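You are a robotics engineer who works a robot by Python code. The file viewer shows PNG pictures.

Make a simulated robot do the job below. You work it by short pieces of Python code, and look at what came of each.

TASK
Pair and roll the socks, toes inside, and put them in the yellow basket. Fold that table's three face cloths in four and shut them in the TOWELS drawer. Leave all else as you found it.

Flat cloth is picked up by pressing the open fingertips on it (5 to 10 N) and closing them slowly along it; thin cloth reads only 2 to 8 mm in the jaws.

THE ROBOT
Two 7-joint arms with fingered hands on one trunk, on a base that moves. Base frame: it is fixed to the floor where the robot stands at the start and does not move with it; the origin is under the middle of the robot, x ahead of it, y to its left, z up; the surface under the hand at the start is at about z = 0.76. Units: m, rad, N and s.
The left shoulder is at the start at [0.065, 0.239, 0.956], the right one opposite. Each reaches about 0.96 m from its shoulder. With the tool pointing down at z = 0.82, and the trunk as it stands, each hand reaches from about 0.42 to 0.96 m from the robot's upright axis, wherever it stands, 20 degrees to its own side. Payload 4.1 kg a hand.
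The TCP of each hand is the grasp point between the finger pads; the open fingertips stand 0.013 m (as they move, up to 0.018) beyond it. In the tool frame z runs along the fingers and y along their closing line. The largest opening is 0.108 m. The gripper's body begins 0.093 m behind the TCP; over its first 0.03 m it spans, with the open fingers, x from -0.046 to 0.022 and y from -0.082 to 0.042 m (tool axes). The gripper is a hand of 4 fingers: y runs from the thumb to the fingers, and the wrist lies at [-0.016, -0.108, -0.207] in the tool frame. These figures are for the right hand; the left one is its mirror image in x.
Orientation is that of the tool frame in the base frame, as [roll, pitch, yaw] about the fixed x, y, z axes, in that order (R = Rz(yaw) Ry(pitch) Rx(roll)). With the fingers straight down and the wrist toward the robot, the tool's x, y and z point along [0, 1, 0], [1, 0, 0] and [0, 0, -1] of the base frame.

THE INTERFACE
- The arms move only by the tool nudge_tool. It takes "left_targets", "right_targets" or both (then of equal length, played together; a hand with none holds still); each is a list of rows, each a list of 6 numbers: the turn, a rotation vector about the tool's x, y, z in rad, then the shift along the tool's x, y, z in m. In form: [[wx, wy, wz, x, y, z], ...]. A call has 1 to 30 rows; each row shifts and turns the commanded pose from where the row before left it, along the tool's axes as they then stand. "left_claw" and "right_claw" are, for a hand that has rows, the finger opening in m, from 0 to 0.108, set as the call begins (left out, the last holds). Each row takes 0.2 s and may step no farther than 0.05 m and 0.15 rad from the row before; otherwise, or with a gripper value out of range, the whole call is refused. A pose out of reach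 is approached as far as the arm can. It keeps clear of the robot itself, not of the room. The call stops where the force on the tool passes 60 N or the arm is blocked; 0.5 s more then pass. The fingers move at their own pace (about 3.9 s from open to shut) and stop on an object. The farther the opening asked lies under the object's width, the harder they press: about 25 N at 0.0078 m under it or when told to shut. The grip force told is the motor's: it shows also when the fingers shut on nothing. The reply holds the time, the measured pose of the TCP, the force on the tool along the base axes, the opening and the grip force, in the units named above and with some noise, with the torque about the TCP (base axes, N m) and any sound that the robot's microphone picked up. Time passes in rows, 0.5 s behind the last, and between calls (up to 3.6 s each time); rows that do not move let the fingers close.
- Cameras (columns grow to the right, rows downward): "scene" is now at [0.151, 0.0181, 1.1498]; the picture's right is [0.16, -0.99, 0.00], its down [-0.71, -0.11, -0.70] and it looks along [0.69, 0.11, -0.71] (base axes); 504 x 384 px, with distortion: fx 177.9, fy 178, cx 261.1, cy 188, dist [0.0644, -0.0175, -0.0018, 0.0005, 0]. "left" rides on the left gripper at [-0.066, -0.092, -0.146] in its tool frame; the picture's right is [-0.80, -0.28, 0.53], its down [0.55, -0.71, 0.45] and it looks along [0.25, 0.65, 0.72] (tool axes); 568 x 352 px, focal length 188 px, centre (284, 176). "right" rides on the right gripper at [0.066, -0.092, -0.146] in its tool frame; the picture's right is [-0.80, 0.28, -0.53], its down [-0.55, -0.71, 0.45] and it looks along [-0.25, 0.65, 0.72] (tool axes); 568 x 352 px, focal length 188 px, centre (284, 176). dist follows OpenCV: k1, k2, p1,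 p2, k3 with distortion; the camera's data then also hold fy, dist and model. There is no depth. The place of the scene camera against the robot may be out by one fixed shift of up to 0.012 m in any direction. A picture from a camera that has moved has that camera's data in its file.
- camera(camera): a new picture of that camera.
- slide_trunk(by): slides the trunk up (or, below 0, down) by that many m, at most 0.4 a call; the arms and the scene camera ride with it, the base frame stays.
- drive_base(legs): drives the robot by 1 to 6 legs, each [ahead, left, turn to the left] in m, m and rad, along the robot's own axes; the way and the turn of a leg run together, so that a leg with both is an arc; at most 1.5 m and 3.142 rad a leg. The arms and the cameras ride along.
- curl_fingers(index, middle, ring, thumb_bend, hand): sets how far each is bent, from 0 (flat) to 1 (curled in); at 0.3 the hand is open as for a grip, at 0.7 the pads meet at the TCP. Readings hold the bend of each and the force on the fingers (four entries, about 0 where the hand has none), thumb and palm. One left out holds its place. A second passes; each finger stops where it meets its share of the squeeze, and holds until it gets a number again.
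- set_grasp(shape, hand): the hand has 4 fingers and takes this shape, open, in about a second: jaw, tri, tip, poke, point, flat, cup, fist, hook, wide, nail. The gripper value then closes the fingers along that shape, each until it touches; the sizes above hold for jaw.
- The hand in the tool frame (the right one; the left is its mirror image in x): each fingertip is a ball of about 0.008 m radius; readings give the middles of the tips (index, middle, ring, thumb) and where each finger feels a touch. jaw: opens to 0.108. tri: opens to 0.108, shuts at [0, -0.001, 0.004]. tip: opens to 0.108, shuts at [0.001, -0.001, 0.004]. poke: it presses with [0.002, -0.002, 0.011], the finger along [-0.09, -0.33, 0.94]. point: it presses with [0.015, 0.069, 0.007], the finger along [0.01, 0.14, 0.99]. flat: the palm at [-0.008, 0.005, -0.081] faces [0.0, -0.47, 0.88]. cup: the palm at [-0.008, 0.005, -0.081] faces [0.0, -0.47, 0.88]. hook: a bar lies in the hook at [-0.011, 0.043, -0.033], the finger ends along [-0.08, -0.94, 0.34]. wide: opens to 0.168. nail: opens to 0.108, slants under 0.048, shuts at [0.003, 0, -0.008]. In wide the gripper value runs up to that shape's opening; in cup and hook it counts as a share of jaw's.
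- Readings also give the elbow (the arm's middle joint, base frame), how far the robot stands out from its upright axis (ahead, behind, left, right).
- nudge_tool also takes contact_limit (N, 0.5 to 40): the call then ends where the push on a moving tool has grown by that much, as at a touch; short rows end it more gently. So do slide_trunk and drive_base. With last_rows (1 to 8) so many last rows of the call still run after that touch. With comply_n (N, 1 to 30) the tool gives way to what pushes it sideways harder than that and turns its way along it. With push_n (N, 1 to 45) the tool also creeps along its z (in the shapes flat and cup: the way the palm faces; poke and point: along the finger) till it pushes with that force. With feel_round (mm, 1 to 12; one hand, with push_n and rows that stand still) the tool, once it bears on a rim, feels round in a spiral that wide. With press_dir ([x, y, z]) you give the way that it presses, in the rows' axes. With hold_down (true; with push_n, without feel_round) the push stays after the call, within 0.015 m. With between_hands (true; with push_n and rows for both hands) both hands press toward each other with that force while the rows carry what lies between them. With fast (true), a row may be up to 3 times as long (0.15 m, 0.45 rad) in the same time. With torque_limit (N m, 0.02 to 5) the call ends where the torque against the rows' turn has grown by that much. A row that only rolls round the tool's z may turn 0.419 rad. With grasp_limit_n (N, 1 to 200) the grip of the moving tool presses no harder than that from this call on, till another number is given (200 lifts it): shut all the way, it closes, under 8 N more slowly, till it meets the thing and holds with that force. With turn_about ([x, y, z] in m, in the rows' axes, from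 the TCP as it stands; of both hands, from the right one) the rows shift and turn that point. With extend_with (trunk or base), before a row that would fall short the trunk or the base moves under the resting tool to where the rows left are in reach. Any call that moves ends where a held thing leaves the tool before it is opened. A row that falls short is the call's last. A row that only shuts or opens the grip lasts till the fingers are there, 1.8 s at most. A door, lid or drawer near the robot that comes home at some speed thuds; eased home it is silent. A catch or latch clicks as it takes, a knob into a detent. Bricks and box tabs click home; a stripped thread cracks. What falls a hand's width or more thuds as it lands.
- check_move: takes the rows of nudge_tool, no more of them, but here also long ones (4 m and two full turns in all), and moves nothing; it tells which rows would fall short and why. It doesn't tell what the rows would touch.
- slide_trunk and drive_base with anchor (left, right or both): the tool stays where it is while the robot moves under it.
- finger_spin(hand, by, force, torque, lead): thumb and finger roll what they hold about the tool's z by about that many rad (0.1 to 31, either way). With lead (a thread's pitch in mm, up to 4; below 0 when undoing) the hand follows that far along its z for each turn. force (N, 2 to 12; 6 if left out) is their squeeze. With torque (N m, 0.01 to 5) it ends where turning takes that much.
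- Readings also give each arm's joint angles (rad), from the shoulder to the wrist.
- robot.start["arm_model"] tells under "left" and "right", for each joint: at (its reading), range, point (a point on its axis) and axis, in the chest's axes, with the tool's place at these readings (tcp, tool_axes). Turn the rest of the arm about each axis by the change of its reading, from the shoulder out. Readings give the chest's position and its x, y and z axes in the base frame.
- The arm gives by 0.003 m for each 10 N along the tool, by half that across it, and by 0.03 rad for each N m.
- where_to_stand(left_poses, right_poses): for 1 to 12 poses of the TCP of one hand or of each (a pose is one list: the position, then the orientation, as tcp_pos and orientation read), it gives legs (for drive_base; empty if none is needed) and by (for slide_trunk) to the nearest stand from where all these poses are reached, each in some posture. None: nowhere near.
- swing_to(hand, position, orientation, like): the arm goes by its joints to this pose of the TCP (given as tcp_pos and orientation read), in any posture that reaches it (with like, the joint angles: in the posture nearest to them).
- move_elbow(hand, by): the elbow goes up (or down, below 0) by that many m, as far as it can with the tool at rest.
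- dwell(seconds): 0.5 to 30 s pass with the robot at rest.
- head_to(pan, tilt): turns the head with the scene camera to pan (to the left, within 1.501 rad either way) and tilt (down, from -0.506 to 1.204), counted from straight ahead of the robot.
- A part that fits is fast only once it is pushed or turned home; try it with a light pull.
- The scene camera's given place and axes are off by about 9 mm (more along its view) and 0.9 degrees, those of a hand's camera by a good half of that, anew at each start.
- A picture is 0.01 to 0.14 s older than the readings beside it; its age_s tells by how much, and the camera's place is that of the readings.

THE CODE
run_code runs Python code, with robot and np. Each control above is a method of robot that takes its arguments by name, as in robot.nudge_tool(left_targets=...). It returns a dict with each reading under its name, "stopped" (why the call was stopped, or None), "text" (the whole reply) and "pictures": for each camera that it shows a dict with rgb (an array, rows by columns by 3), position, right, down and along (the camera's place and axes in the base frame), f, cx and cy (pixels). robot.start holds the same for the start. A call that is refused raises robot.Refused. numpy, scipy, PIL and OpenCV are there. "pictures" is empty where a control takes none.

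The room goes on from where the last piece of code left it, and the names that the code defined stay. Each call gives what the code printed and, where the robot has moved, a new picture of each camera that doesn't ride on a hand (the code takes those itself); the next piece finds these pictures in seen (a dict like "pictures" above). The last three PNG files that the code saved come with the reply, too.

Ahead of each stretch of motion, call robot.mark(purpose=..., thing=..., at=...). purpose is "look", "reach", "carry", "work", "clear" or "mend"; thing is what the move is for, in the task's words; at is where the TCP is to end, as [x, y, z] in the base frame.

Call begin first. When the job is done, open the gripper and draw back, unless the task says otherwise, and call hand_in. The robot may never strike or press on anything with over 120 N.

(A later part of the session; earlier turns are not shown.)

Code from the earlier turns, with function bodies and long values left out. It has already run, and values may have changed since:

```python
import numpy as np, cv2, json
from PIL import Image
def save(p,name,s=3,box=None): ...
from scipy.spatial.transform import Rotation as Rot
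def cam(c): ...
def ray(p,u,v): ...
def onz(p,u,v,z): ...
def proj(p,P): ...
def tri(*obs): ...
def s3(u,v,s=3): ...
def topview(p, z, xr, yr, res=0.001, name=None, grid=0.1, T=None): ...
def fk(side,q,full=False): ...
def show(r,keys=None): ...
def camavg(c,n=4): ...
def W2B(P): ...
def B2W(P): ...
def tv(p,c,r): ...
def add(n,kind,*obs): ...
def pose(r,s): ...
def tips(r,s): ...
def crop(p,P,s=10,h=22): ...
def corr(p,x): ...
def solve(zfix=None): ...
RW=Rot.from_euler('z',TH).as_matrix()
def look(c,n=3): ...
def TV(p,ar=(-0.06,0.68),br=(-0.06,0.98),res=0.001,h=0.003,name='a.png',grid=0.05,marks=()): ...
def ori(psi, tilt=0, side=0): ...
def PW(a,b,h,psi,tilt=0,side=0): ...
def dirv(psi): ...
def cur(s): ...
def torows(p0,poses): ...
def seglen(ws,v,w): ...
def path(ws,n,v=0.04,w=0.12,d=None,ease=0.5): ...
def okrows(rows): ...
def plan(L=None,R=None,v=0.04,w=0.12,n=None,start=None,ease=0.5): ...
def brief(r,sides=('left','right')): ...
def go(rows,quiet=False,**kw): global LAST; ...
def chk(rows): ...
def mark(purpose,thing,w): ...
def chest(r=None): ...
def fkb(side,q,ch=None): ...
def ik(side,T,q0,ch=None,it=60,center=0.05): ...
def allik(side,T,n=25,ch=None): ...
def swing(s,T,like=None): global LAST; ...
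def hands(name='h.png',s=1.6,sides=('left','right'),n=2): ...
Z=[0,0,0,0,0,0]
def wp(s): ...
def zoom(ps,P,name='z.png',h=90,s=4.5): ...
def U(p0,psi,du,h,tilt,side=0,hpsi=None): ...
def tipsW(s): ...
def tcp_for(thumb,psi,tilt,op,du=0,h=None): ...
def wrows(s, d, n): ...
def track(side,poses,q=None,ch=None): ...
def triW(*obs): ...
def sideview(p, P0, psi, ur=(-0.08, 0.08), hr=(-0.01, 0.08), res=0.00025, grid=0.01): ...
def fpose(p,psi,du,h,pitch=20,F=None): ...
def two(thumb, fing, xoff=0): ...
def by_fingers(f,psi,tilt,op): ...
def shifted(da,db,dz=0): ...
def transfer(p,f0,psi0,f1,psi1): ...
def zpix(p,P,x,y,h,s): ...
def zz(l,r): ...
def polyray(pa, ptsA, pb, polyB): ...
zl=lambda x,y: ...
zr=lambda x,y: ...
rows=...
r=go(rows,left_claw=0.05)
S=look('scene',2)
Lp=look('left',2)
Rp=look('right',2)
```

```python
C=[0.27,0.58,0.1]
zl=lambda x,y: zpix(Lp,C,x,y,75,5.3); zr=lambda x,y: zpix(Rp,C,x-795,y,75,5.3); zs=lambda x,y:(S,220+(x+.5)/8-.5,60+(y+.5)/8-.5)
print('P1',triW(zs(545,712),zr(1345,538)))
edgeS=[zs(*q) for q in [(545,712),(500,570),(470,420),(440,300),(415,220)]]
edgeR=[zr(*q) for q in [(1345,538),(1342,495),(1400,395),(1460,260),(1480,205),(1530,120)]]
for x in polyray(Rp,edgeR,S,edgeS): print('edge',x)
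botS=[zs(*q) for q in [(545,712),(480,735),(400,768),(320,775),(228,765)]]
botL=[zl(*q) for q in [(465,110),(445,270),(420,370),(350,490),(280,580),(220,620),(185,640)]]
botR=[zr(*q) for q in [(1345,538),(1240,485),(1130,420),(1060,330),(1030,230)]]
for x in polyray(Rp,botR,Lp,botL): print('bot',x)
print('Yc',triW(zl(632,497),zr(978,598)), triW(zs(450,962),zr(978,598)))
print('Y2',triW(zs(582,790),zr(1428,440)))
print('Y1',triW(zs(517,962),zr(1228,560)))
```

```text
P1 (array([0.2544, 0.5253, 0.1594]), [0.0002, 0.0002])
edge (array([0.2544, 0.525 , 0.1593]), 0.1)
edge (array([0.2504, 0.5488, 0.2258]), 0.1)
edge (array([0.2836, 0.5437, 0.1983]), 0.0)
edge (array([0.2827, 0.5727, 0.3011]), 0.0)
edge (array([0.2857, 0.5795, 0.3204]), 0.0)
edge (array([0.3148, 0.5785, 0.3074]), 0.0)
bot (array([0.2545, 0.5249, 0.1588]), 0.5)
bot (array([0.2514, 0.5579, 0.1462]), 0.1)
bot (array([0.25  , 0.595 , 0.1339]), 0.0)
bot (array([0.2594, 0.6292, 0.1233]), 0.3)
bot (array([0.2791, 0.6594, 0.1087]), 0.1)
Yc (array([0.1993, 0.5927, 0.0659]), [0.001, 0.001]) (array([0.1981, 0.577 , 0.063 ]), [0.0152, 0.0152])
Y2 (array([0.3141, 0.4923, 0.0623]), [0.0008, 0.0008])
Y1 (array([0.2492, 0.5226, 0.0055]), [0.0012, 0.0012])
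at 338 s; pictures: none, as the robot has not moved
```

```python
def AP(P,phi,alpha,roll=0,back=0,yleft=True):
    # tool z heads phi (deg, table frame), pitched alpha down; y horizontal, to the left of z (or right)
    ph,al=np.radians([phi,alpha]); z=np.array([np.cos(ph)*np.cos(al),np.sin(ph)*np.cos(al),-np.sin(al)])
    y=np.array([-np.sin(ph),np.cos(ph),0])*(1 if yleft else -1); R=np.c_[np.cross(y,z),y,z]@Rot.from_euler('z',np.radians(roll)).as_matrix()
    return (W2B(np.array(P)-back*z),RW@R)
print('right'); q=track('right',[PW(0.3,0.57,0.36,p) for p in (-10,-30,-50,-70,-90,-110,-125,-140)])
for phi,al in((-20,35),(-35,35),(-50,35)):
    print(phi,al)
    T1=AP([0.27,0.61,0.16],phi,al,back=0.07); T2=AP([0.27,0.61,0.16],phi,al)
    ps=path([cur('left'),T1,T2],8) if False else None
    R0=cur('left'); sl=[(R0[0]*(1-t)+T1[0]*t, (Rot.from_rotvec(Rot.from_matrix(T1[1]@R0[1].T).as_rotvec()*t)).as_matrix()@R0[1]) for t in (0.25,0.5,0.75,1)]
    track('left',sl+[T2])
```

```text
right
   [0.3  0.57 0.36] [ 1.95  0.79 -1.55  1.82  1.35 -1.4   1.65] err 0.000 elbow [0.04 0.26 0.57]
   [0.3  0.57 0.36] [ 2.07  0.69 -1.68  1.73  1.49 -1.5   1.95] err 0.000 elbow [0.04 0.31 0.61]
   [0.3  0.57 0.36] [ 2.16  0.57 -1.8   1.59  1.69 -1.59  2.18] err 0.000 elbow [0.03 0.36 0.62]
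   [0.3  0.57 0.36] [ 2.21  0.44 -1.9   1.39  1.91 -1.69  2.36] err 0.000 elbow [0.02 0.41 0.63]
   [0.3  0.57 0.36] [ 2.21  0.32 -1.98  1.14  2.11 -1.82  2.53] err 0.000 elbow [0.03 0.46 0.61]
   [0.3  0.57 0.36] [ 2.16  0.2  -2.04  0.84  2.28 -1.99  2.69] err 0.006 elbow [0.03 0.49 0.58]
   [0.3  0.57 0.36] [ 2.07  0.08 -2.01  0.47  2.3  -1.99  2.8 ] err 0.114 elbow [0.04 0.52 0.53]
   [0.3  0.57 0.36] [ 1.94  0.11 -1.34  0.43  1.75 -1.99  2.98] err 0.228 elbow [0.06 0.51 0.51]
-20 35
   [0.233 0.772 0.216] [ 0.82  1.11 -0.74  2.3   0.81 -1.17  1.13] err 0.000 elbow [-0.07  1.14  0.29]
   [0.227 0.725 0.211] [ 0.75  0.88 -0.83  2.38  0.3  -1.47  1.72] err 0.000 elbow [-0.05  1.09  0.22]
   [0.222 0.677 0.205] [ 0.44  0.01 -0.54  2.22 -0.48 -1.71  1.4 ] err 0.000 elbow [-0.12  0.81  0.04]
   [0.216 0.63  0.2  ] [ 0.4  -0.24 -0.63  1.98 -0.93 -1.72  1.87] err 0.000 elbow [-0.15  0.72  0.04]
   [0.27 0.61 0.16] [ 0.46 -0.19 -0.62  1.77 -0.84 -1.62  2.04] err 0.000 elbow [-0.13  0.73  0.05]
-35 35
   [0.235 0.776 0.216] [ 0.82  1.11 -0.71  2.26  0.91 -1.14  1.03] err 0.000 elbow [-0.07  1.14  0.3 ]
   [0.231 0.731 0.211] [ 0.74  0.96 -0.79  2.35  0.46 -1.29  1.61] err 0.000 elbow [-0.06  1.11  0.24]
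   [0.227 0.687 0.205] [ 0.55  0.44 -0.66  2.32 -0.04 -1.66  1.7 ] err 0.000 elbow [-0.08  0.96  0.09]
   [0.223 0.643 0.2  ] [ 0.39 -0.1  -0.59  2.14 -0.63 -1.65  1.72] err 0.000 elbow [-0.14  0.77  0.03]
   [0.27 0.61 0.16] [ 0.44 -0.06 -0.62  1.93 -0.6  -1.52  1.9 ] err 0.000 elbow [-0.13  0.78  0.04]
-50 35
   [0.237 0.778 0.216] [ 0.83  1.12 -0.69  2.23  1.02 -1.11  0.92] err 0.000 elbow [-0.07  1.14  0.3 ]
   [0.236 0.737 0.211] [ 0.74  1.02 -0.74  2.31  0.64 -1.15  1.46] err 0.000 elbow [-0.07  1.12  0.25]
   [0.234 0.695 0.205] [ 0.61  0.7  -0.68  2.33  0.26 -1.41  1.76] err 0.000 elbow [-0.07  1.05  0.15]
   [0.233 0.654 0.2  ] [ 0.43  0.13 -0.55  2.25 -0.23 -1.57  1.7 ] err 0.000 elbow [-0.12  0.86  0.04]
   [0.27 0.61 0.16] [ 0.44  0.09 -0.6   2.03 -0.29 -1.41  1.77] err 0.000 elbow [-0.12  0.84  0.04]
at 338 s; pictures: none, as the robot has not moved
```

```python
TL=AP([0.26,0.63,0.16],-50,38,back=0.11)
rows=plan(R=[PW(0.3,0.57,0.36,-45),PW(0.3,0.57,0.36,-100)],L=[TL],v=0.03,w=0.11)
chk(rows)
print(B2W(TL[0]))
```

```text
18 rows: every row is in reach
left fingertips at the last pose, as now bent (base frame): [[0.951, 0.784, 1.012], [0.946, 0.794, 0.997], [0.939, 0.806, 0.985], [0.891, 0.757, 1.003]]
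right fingertips at the last pose, as now bent (base frame): [[1.001, 0.626, 1.134], [0.981, 0.634, 1.135], [0.967, 0.643, 1.139], [0.996, 0.642, 1.135]]
[0.20428241 0.69640164 0.22772276]
at 338 s; pictures: scene
```

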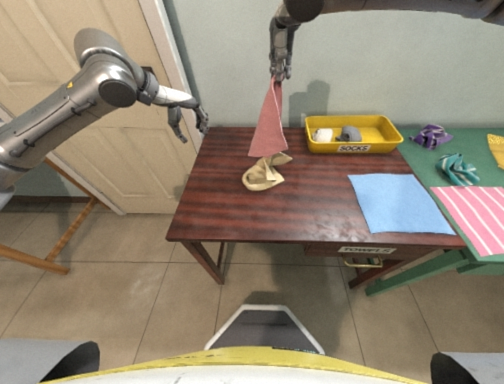

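```python
mark('reach','pink face cloth',[0.26,0.63,0.16])
r=go(rows,left_claw=0.05)
print(r['right_fingertips'], B2W(np.array(r['left_elbow'])))
LAST=robot.dwell(seconds=1.0)
S=look('scene',2); Lp=look('left',2); Rp=look('right',2)
save(S,'s.png',6,(190,50,330,210)); save(Lp,'l.png',2); save(Rp,'r.png',2)
```

```text
t 343.1 stopped: None
  left W [0.2042 0.6968 0.2282] psi 39.9 tilt 0.1 side -51.9 F [2.0, -0.6, -0.8] open 0.049 grip 0.1 ff [0.0, 0.1, 0.0, 0.0, 0.0, 0.0] q [0.55, 0.46, -0.65, 2.44, -0.02, -1.76, 1.96]
  right W [0.3002 0.5692 0.3597] psi -100.4 tilt -0.2 side 0.0 F [-0.8, -0.9, -1.5] open 0.0 grip 25.2 ff [0.0, 0.1, 0.0, 0.0, 0.0, 0.1] q [2.2, 0.27, -2.01, 1.02, 2.21, -1.9, 2.62]
  extra {"left joints allow a turn about the tool's z of": [6.283, -0.349], "right joints allow a turn about the tool's z of": [0.175, -4.189], 'stops so far': 1}
[[0.0105, 0.0056, 0.0055], [-0.011, 0.0049, 0.0049], [-0.0273, -0.0004, 0.0001], [0.001, -0.007, 0.0037]] [-0.07829144  0.9692226   0.094     ]
at 345 s; pictures: scene, s.png, l.png, r.png
```

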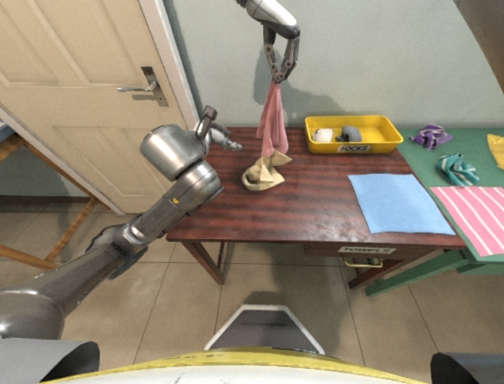

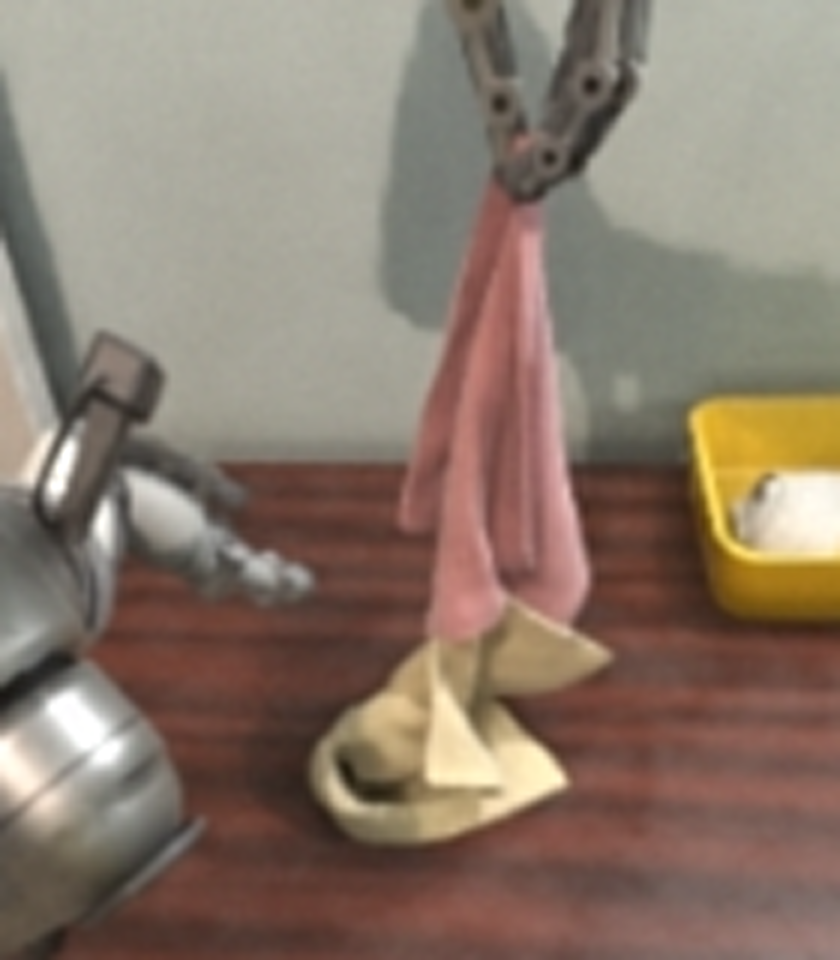

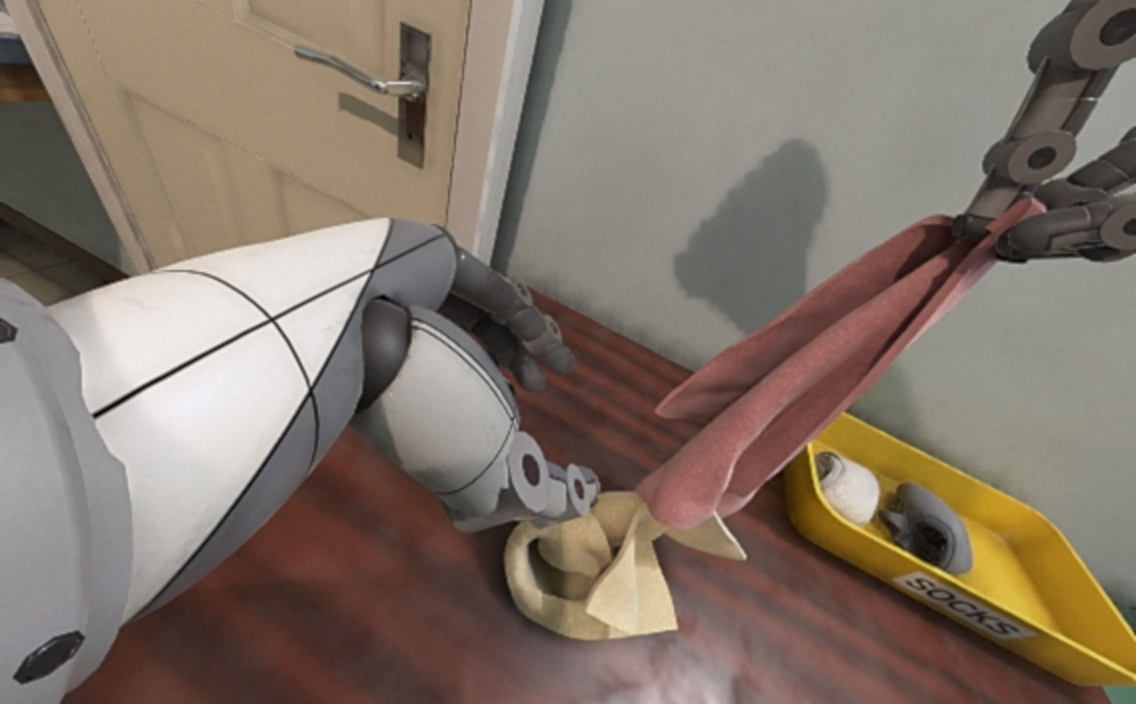

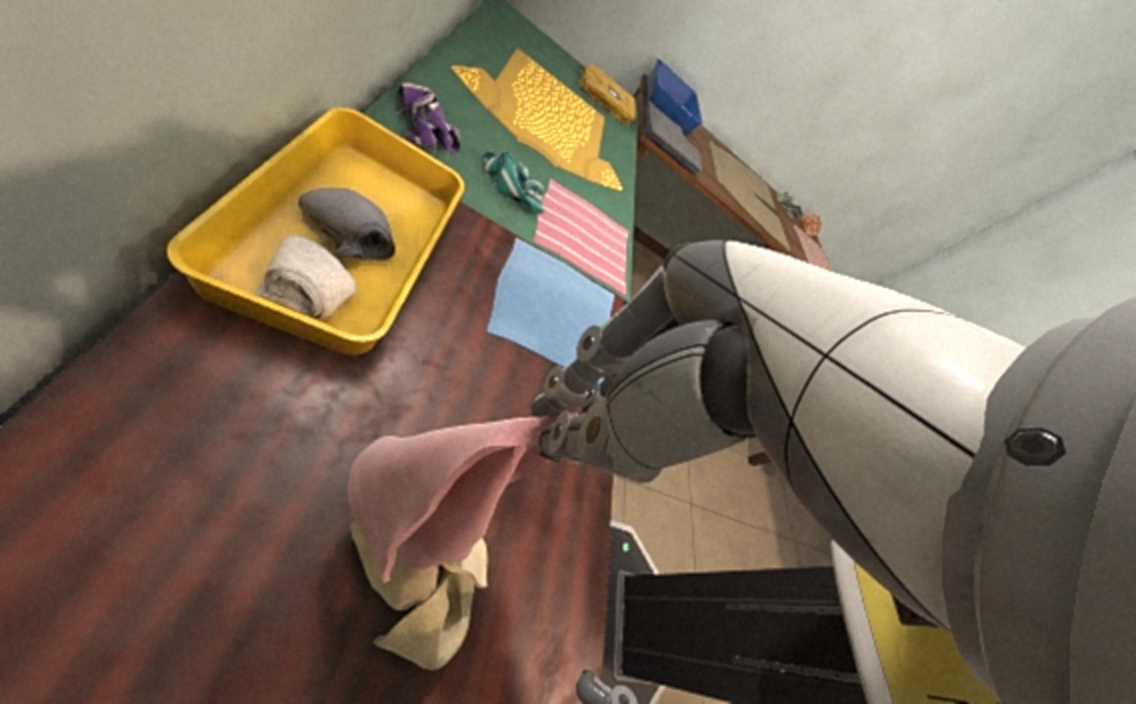

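```python
Lp=look('left',2); Rp=look('right',2); S=look('scene',2)
f2=lambda p,x,y:(p,(x+.5)/2-.5,(y+.5)/2-.5)
P1,e=triW(f2(Lp,657,412),f2(Rp,385,582)); print(P1,e)
zoom([Lp,Rp,S],P1+[0,0,0.02],'z.png',45,6)
```

```text
[0.3211 0.6336 0.1563] [0.0009, 0.0009]
at 345 s; pictures: z.png
```

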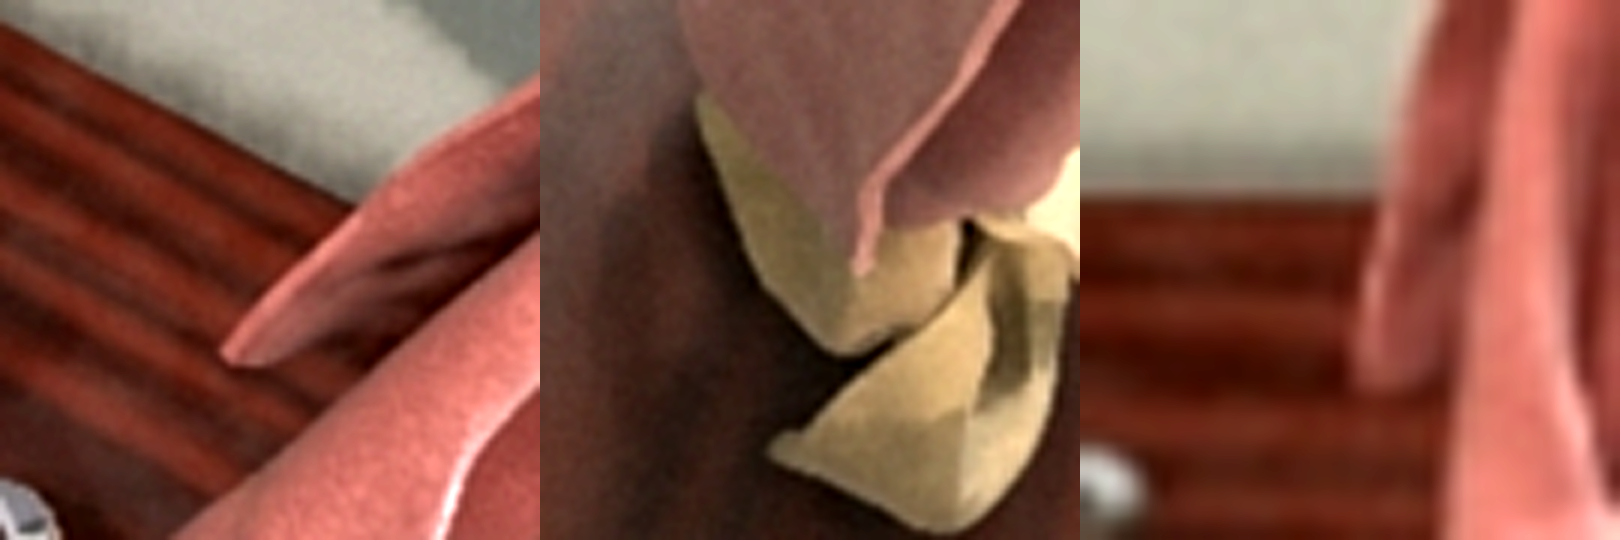

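```python
C=P1+[0,0,0.02]
zl=lambda x,y: zpix(Lp,C,x,y,45,6); zr=lambda x,y: zpix(Rp,C,x-540,y,45,6)
print(triW(zl(225,355),zr(860,275)))
eL=[zl(*q) for q in [(225,355),(280,300),(350,225),(420,155),(539,85)]]
eR=[zr(*q) for q in [(860,275),(872,200),(890,160),(950,95),(1010,10)]]
for x in polyray(Lp,eL,Rp,eR): print('edge',x)
bL=[zl(*q) for q in [(235,365),(290,355),(340,335),(380,365)]]
bR=[zr(*q) for q in [(860,275),(800,205),(740,130),(700,70),(680,10)]]
for x in polyray(Lp,bL,Rp,bR): print('bot',x)
# the near fold (silhouette in left picture) against scene silhouette
nL=[f2(Lp,*q) for q in [(640,485),(680,445),(730,405),(800,350)]]
nS=[(S,190+x/6,50+y/6) for x,y in [(430,630),(440,520),(465,390),(500,260)]]
for x in polyray(Lp,nL,S,nS): print('nearfold',x)
```

```text
(array([0.3072, 0.6326, 0.1563]), [0.0012, 0.0012])
edge (array([0.3074, 0.6338, 0.1563]), 2.0)
edge (array([0.3117, 0.6302, 0.1778]), 0.1)
edge (array([0.3184, 0.6263, 0.2032]), 0.2)
edge (array([0.3237, 0.6222, 0.2259]), 0.2)
edge (array([0.3257, 0.6111, 0.2533]), 0.2)
bot (array([0.3086, 0.6298, 0.1536]), 0.1)
bot (array([0.3343, 0.612 , 0.1428]), 0.1)
bot (array([0.3549, 0.5977, 0.1407]), 0.1)
bot (array([0.3716, 0.5759, 0.1235]), 0.9)
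nearfold (array([0.296 , 0.615 , 0.0957]), 0.2)
nearfold (array([0.302 , 0.6102, 0.1544]), 0.0)
nearfold (array([0.3035, 0.6027, 0.2084]), 0.3)
nearfold (array([0.3118, 0.5912, 0.2621]), 0.3)
at 345 s; pictures: none, as the robot has not moved
```

```python
im=[TV(Rp,(0.24,0.40),(0.53,0.69),0.0003,h,None,grid=0.02) for h in (0.155,0.10)]
im=[np.clip((x/255.)**0.7*270,0,255).astype(np.uint8) for x in im]
Image.fromarray(np.hstack(im)).save('a.png')
save(Lp,'l.png',6,(280,130,440,300)); save(Rp,'r.png',7,(160,195,290,340))
print(B2W(np.array(Lp['position'])),B2W(np.array(Rp['position'])))
```

```text
[0.08878849 0.69292807 0.36313006] [0.37942435 0.64681787 0.50514461]
at 345 s; pictures: a.png, l.png, r.png
```

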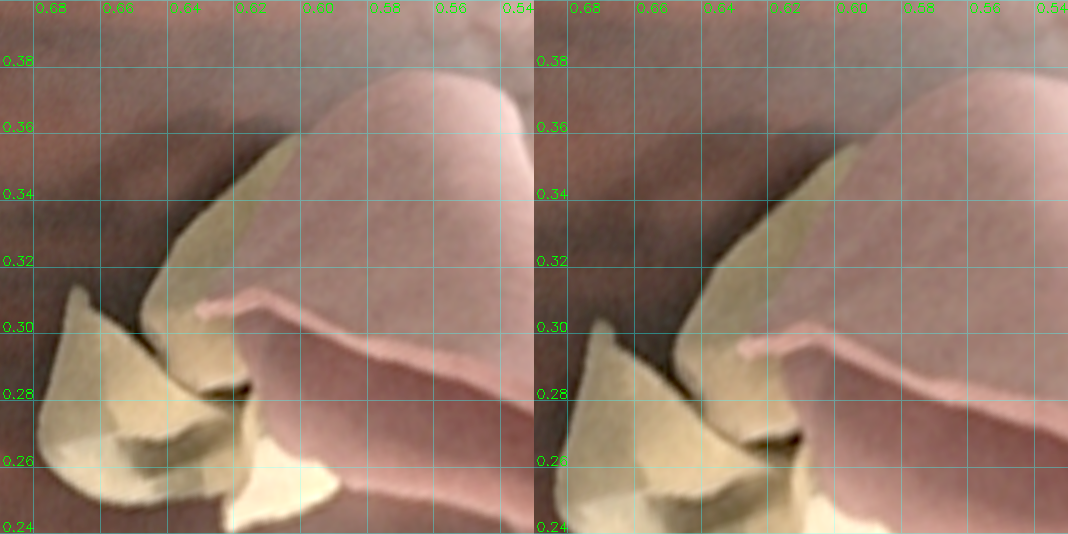

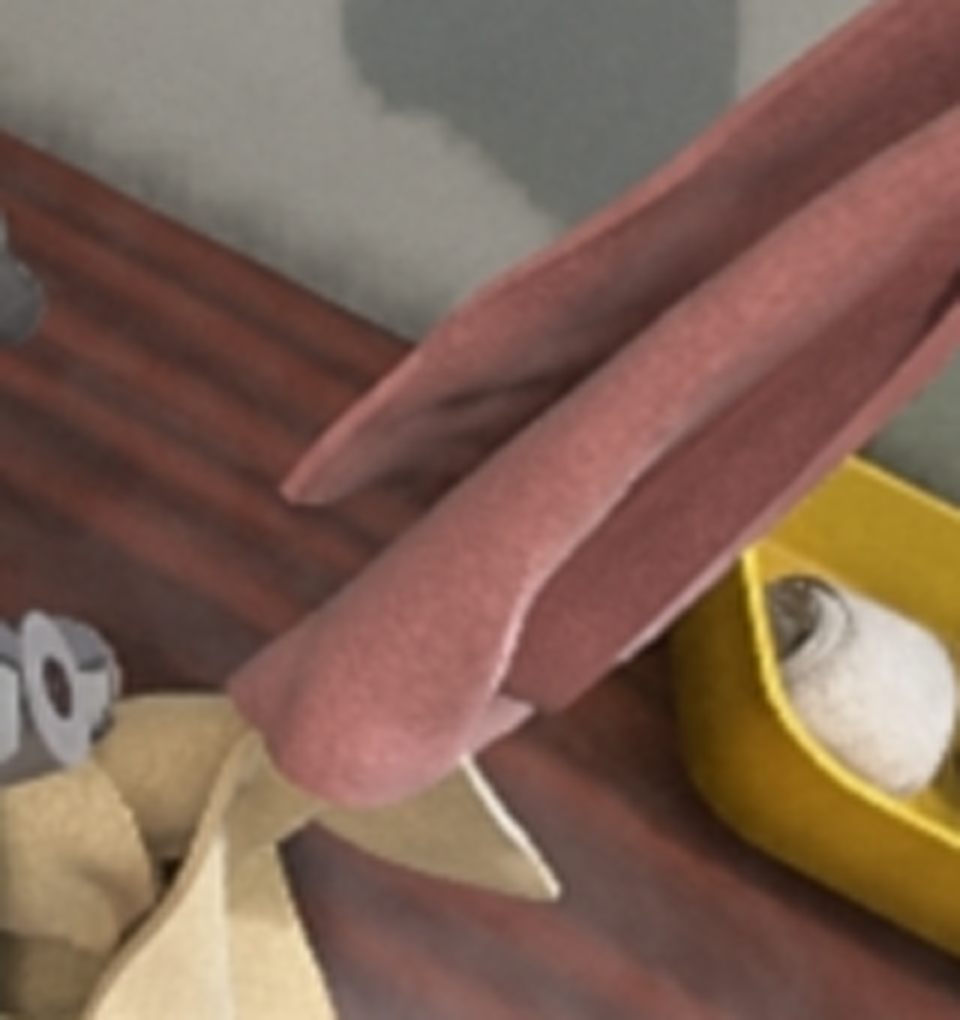

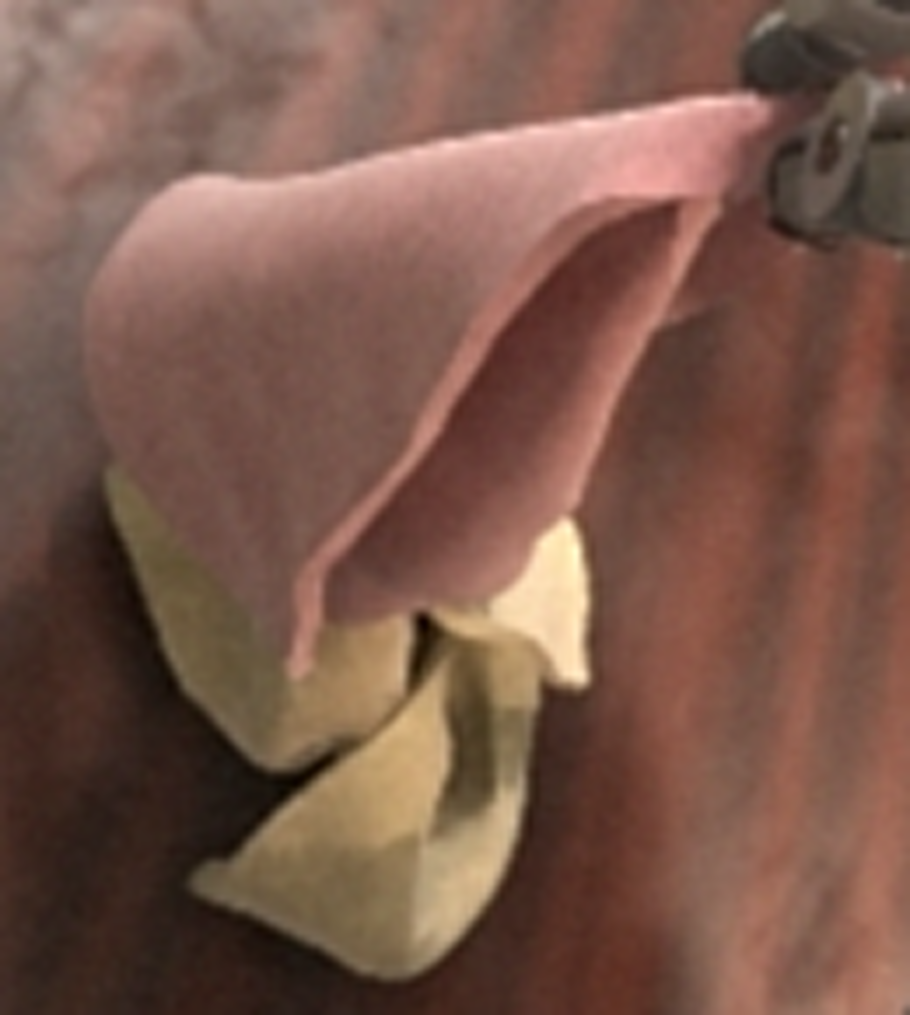

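```python
Q=np.array([0.322,0.622,0.164]); yv=np.array([np.sin(np.radians(45)),np.cos(np.radians(45)),0])
Qc=Q+0.004*yv
mark('reach','pink face cloth',Qc)
rows=plan(L=[AP(Qc,-47,36,back=0.075),AP(Qc,-45,35,back=0.04)],v=0.03)
r=go(rows,left_claw=0.026)
Lp=look('left',2); Rp=look('right',2)
print(tipsW('left').round(4),B2W(np.array(r['left_elbow'])))
zoom([Lp,Rp],Q,'z.png',50,8)
```

```text
t 346.9 stopped: None
  left W [0.3021 0.6477 0.187 ] psi 45.3 tilt 0.1 side -55.0 F [1.2, -1.2, -0.6] open 0.0235 grip 0.0 ff [0.1, 0.0, 0.0, 0.0, 0.1, 0.0] q [0.62, 0.34, -0.71, 2.04, -0.16, -1.52, 2.07]
  extra {"left joints allow a turn about the tool's z of": [6.283, -0.873], 'stops so far': 1}
[[0.3226 0.6562 0.1909]
 [0.3155 0.6643 0.1765]
 [0.3056 0.6743 0.165 ]
 [0.2888 0.6313 0.1846]] [-0.05598947  0.92020605  0.093     ]
at 347 s; pictures: scene, z.png
```

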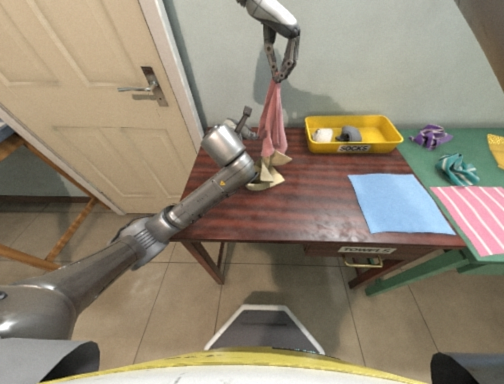

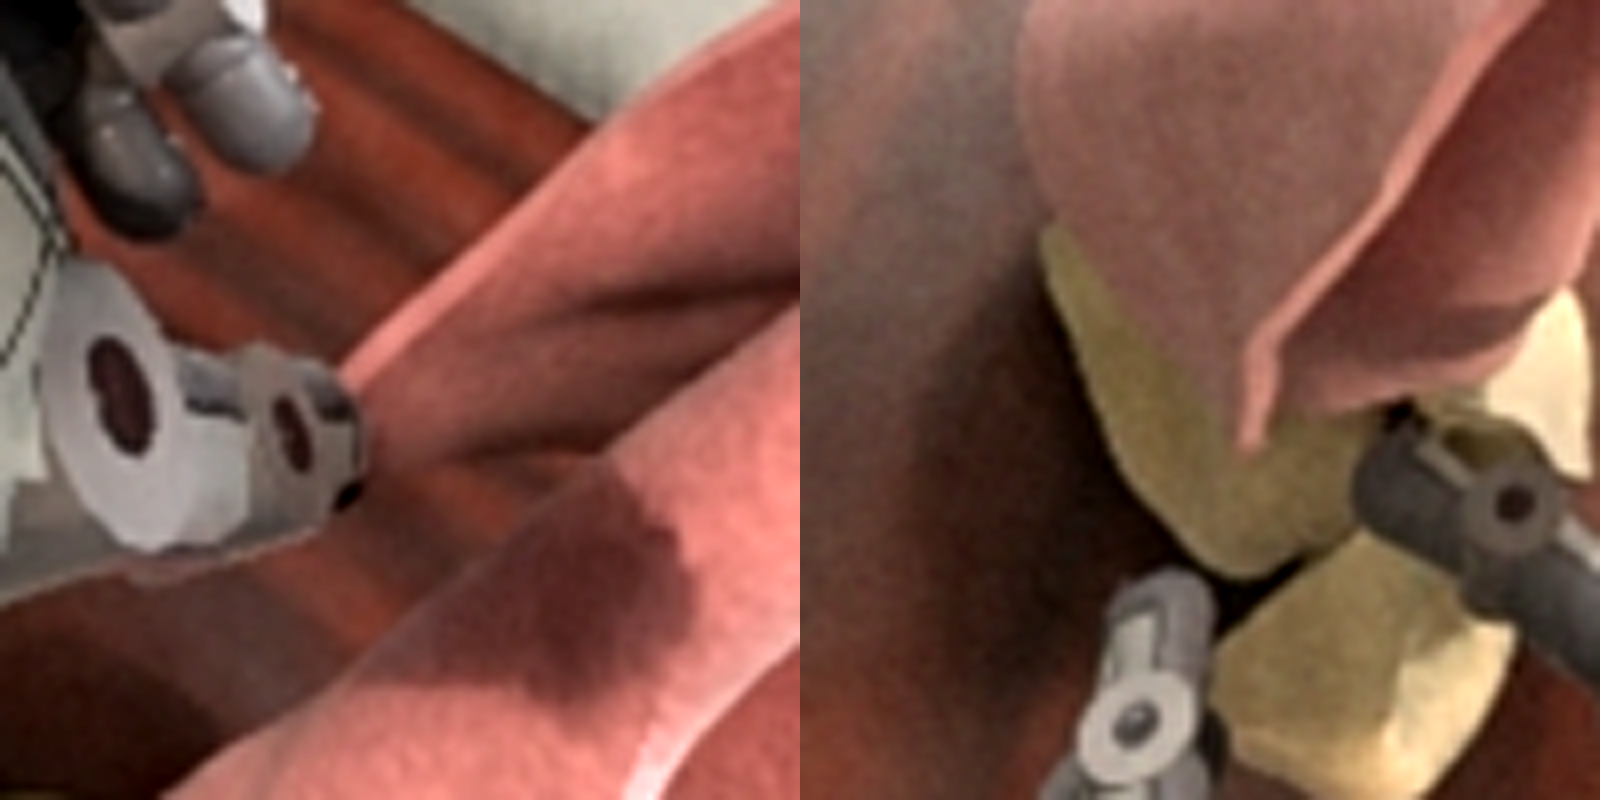

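```python
rows=plan(L=[AP(Qc,-45,35,back=0.003)],v=0.015)
r=go(rows,quiet=True)
Lp=look('left',1); Rp=look('right',1); zoom([Lp,Rp],Q,'z0.png',50,8)
r=go(dict(left_targets=wrows('left',-0.003*yv,4)+[Z]*2),left_claw=0)
print(r['left_fingertips'])
Lp=look('left',2); Rp=look('right',2); zoom([Lp,Rp],Q,'z.png',50,8)
```

```text
t 352.5 stopped: None
  left W [0.3209 0.6252 0.1659] psi 45.3 tilt 0.1 side -55.1 F [1.6, -1.7, 0.7] open 0.0 grip 24.6 ff [0.0, 0.0, 0.0, 0.1, 0.0, 0.0] q [0.63, 0.29, -0.74, 1.93, -0.2, -1.44, 2.09]
  extra {'left_mean force': [1.59, -1.73, 0.79], 'right_mean force': [-1.32, -0.97, -1.23], "left joints allow a turn about the tool's z of": [6.283, -1.047], 'stops so far': 1}
[[-0.0082, 0.0074, 0.0049], [0.0135, -0.0004, 0.0037], [0.0283, -0.0002, -0.0006], [-0.0009, -0.0064, 0.0044]]
at 352 s; pictures: scene, z0.png, z.png
```

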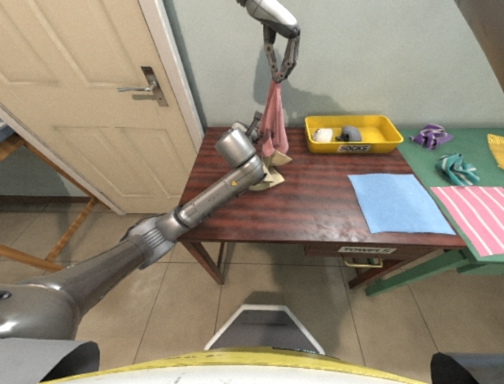

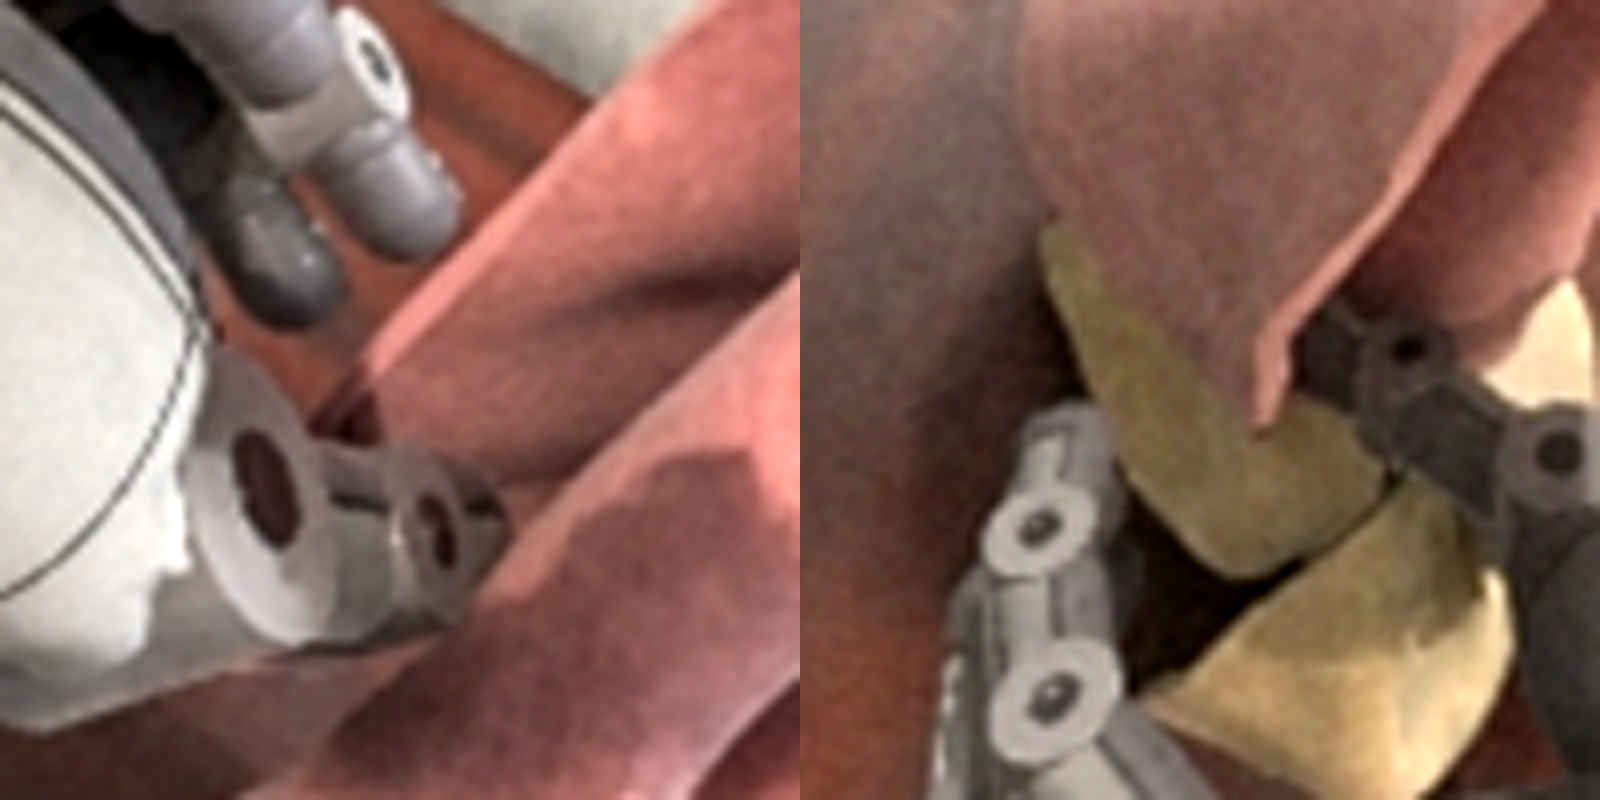

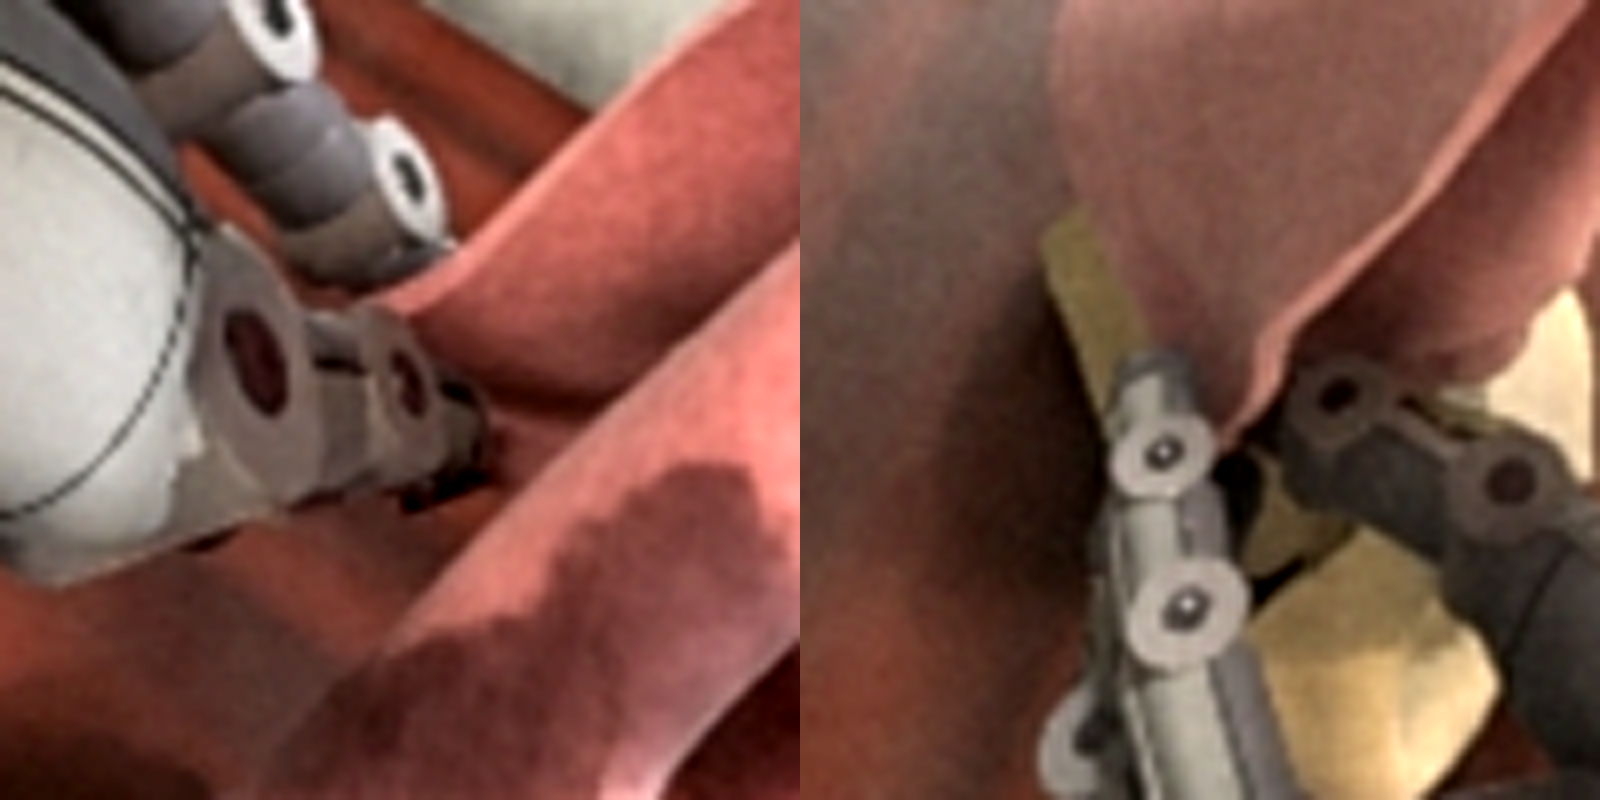

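```python
Rw=[PW(0.295,0.555,0.365,-70),PW(0.28,0.54,0.37,-35),PW(0.26,0.53,0.39,-5,-8),PW(0.22,0.53,0.45,0,-20),PW(0.18,0.53,0.50,0,-30)]
Lw=[PW(0.305,0.675,0.205,35,0,-42),PW(0.285,0.72,0.285,20,0,-25),PW(0.26,0.735,0.38,5,-8,-8),PW(0.22,0.735,0.47,0,-20,0),PW(0.18,0.735,0.525,0,-30,0)]
for a,b in zip(Rw,Lw): print(np.linalg.norm(a[0]-b[0]).round(3),end=' ')
print(); track('right',Rw); track('left',Lw)
rows=plan(L=Lw,R=Rw,v=0.022,w=0.11); chk(rows)
```

```text
0.2 0.199 0.205 0.206 0.207 
   [0.295 0.555 0.365] [ 2.23  0.48 -1.91  1.44  1.91 -1.68  2.37] err 0.000 elbow [0.02 0.4  0.64]
   [0.28 0.54 0.37] [ 2.12  0.75 -1.72  1.82  1.55 -1.53  2.03] err 0.000 elbow [0.02 0.29 0.62]
   [0.26 0.53 0.39] [ 1.97  0.97 -1.53  2.09  1.23 -1.4   1.69] err 0.000 elbow [0.01 0.2  0.59]
   [0.22 0.53 0.45] [ 2.03  1.06 -1.47  2.28  1.09 -1.45  1.74] err 0.000 elbow [-0.02  0.18  0.61]
   [0.18 0.53 0.5 ] [ 2.14  1.11 -1.47  2.4   1.03 -1.53  1.83] err 0.000 elbow [-0.05  0.17  0.63]
   [0.305 0.675 0.205] [ 0.73  0.46 -0.63  2.07  0.19 -1.61  1.83] err 0.000 elbow [-0.02  0.96  0.14]
   [0.285 0.72  0.285] [ 1.26  1.03 -1.02  2.16  0.9  -1.41  1.89] err 0.000 elbow [0.01 1.08 0.39]
   [0.26  0.735 0.38 ] [ 1.72  1.17 -1.32  2.19  1.14 -1.35  1.63] err 0.000 elbow [-0.02  1.08  0.53]
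   [0.22  0.735 0.47 ] [ 1.96  1.24 -1.38  2.3   1.12 -1.41  1.58] err 0.000 elbow [-0.06  1.08  0.59]
   [0.18  0.735 0.525] [ 2.06  1.3  -1.35  2.42  1.07 -1.48  1.65] err 0.000 elbow [-0.09  1.08  0.61]
23 rows: every row is in reach
left fingertips at the last pose, as now bent (base frame): [[0.908, 0.807, 1.303], [0.905, 0.828, 1.3], [0.904, 0.844, 1.303], [0.896, 0.816, 1.297]]
right fingertips at the last pose, as now bent (base frame): [[0.878, 0.625, 1.277], [0.873, 0.604, 1.277], [0.863, 0.589, 1.279], [0.864, 0.617, 1.272]]
at 352 s; pictures: scene
```

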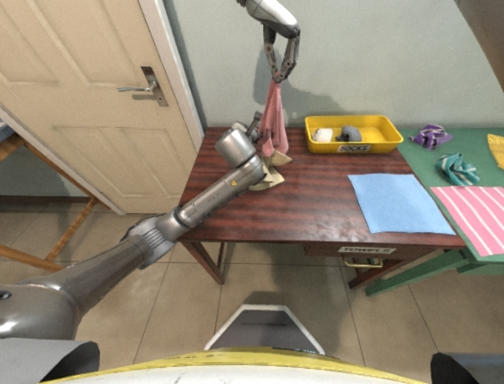

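```python
mark('carry','pink face cloth',[0.18,0.735,0.525])
r=go(rows)
print(r['left_fingertips'],r['right_fingertips'])
LAST=robot.dwell(seconds=1.0)
S=look('scene',2); Lp=look('left',2); Rp=look('right',2)
save(S,'s.png',4,(130,0,380,260)); save(Lp,'l.png',2); save(Rp,'r.png',2)
```

```text
t 358.4 stopped: None
  left W [0.1797 0.734  0.5246] psi -0.1 tilt -29.9 side 0.2 F [0.3, -1.6, 0.5] open 0.0 grip 25.6 ff [0.1, 0.0, 0.0, 0.1, 0.0, 0.0] q [1.65, 1.1, -0.82, 2.4, 1.0, -1.82, 1.49]
  right W [0.179  0.5314 0.5002] psi -0.1 tilt -29.7 side -0.0 F [-0.3, -1.7, -1.3] open 0.0 grip 25.1 ff [0.1, 0.0, 0.1, 0.0, 0.0, 0.0] q [2.54, 1.1, -1.94, 2.41, 1.05, -1.24, 1.98]
  extra {"left joints allow a turn about the tool's z of": [4.363, -1.396], "right joints allow a turn about the tool's z of": [1.047, -1.047], 'stops so far': 1}
[[-0.0088, 0.0077, 0.0062], [0.0131, -0.001, 0.0044], [0.0276, -0.002, 0.0003], [-0.0011, -0.0054, 0.0035]] [[0.0106, 0.0084, 0.0059], [-0.0093, 0.0049, 0.0048], [-0.0273, -0.0004, 0.0001], [0.0022, -0.0047, 0.0038]]
at 360 s; pictures: scene, s.png, l.png, r.png
```

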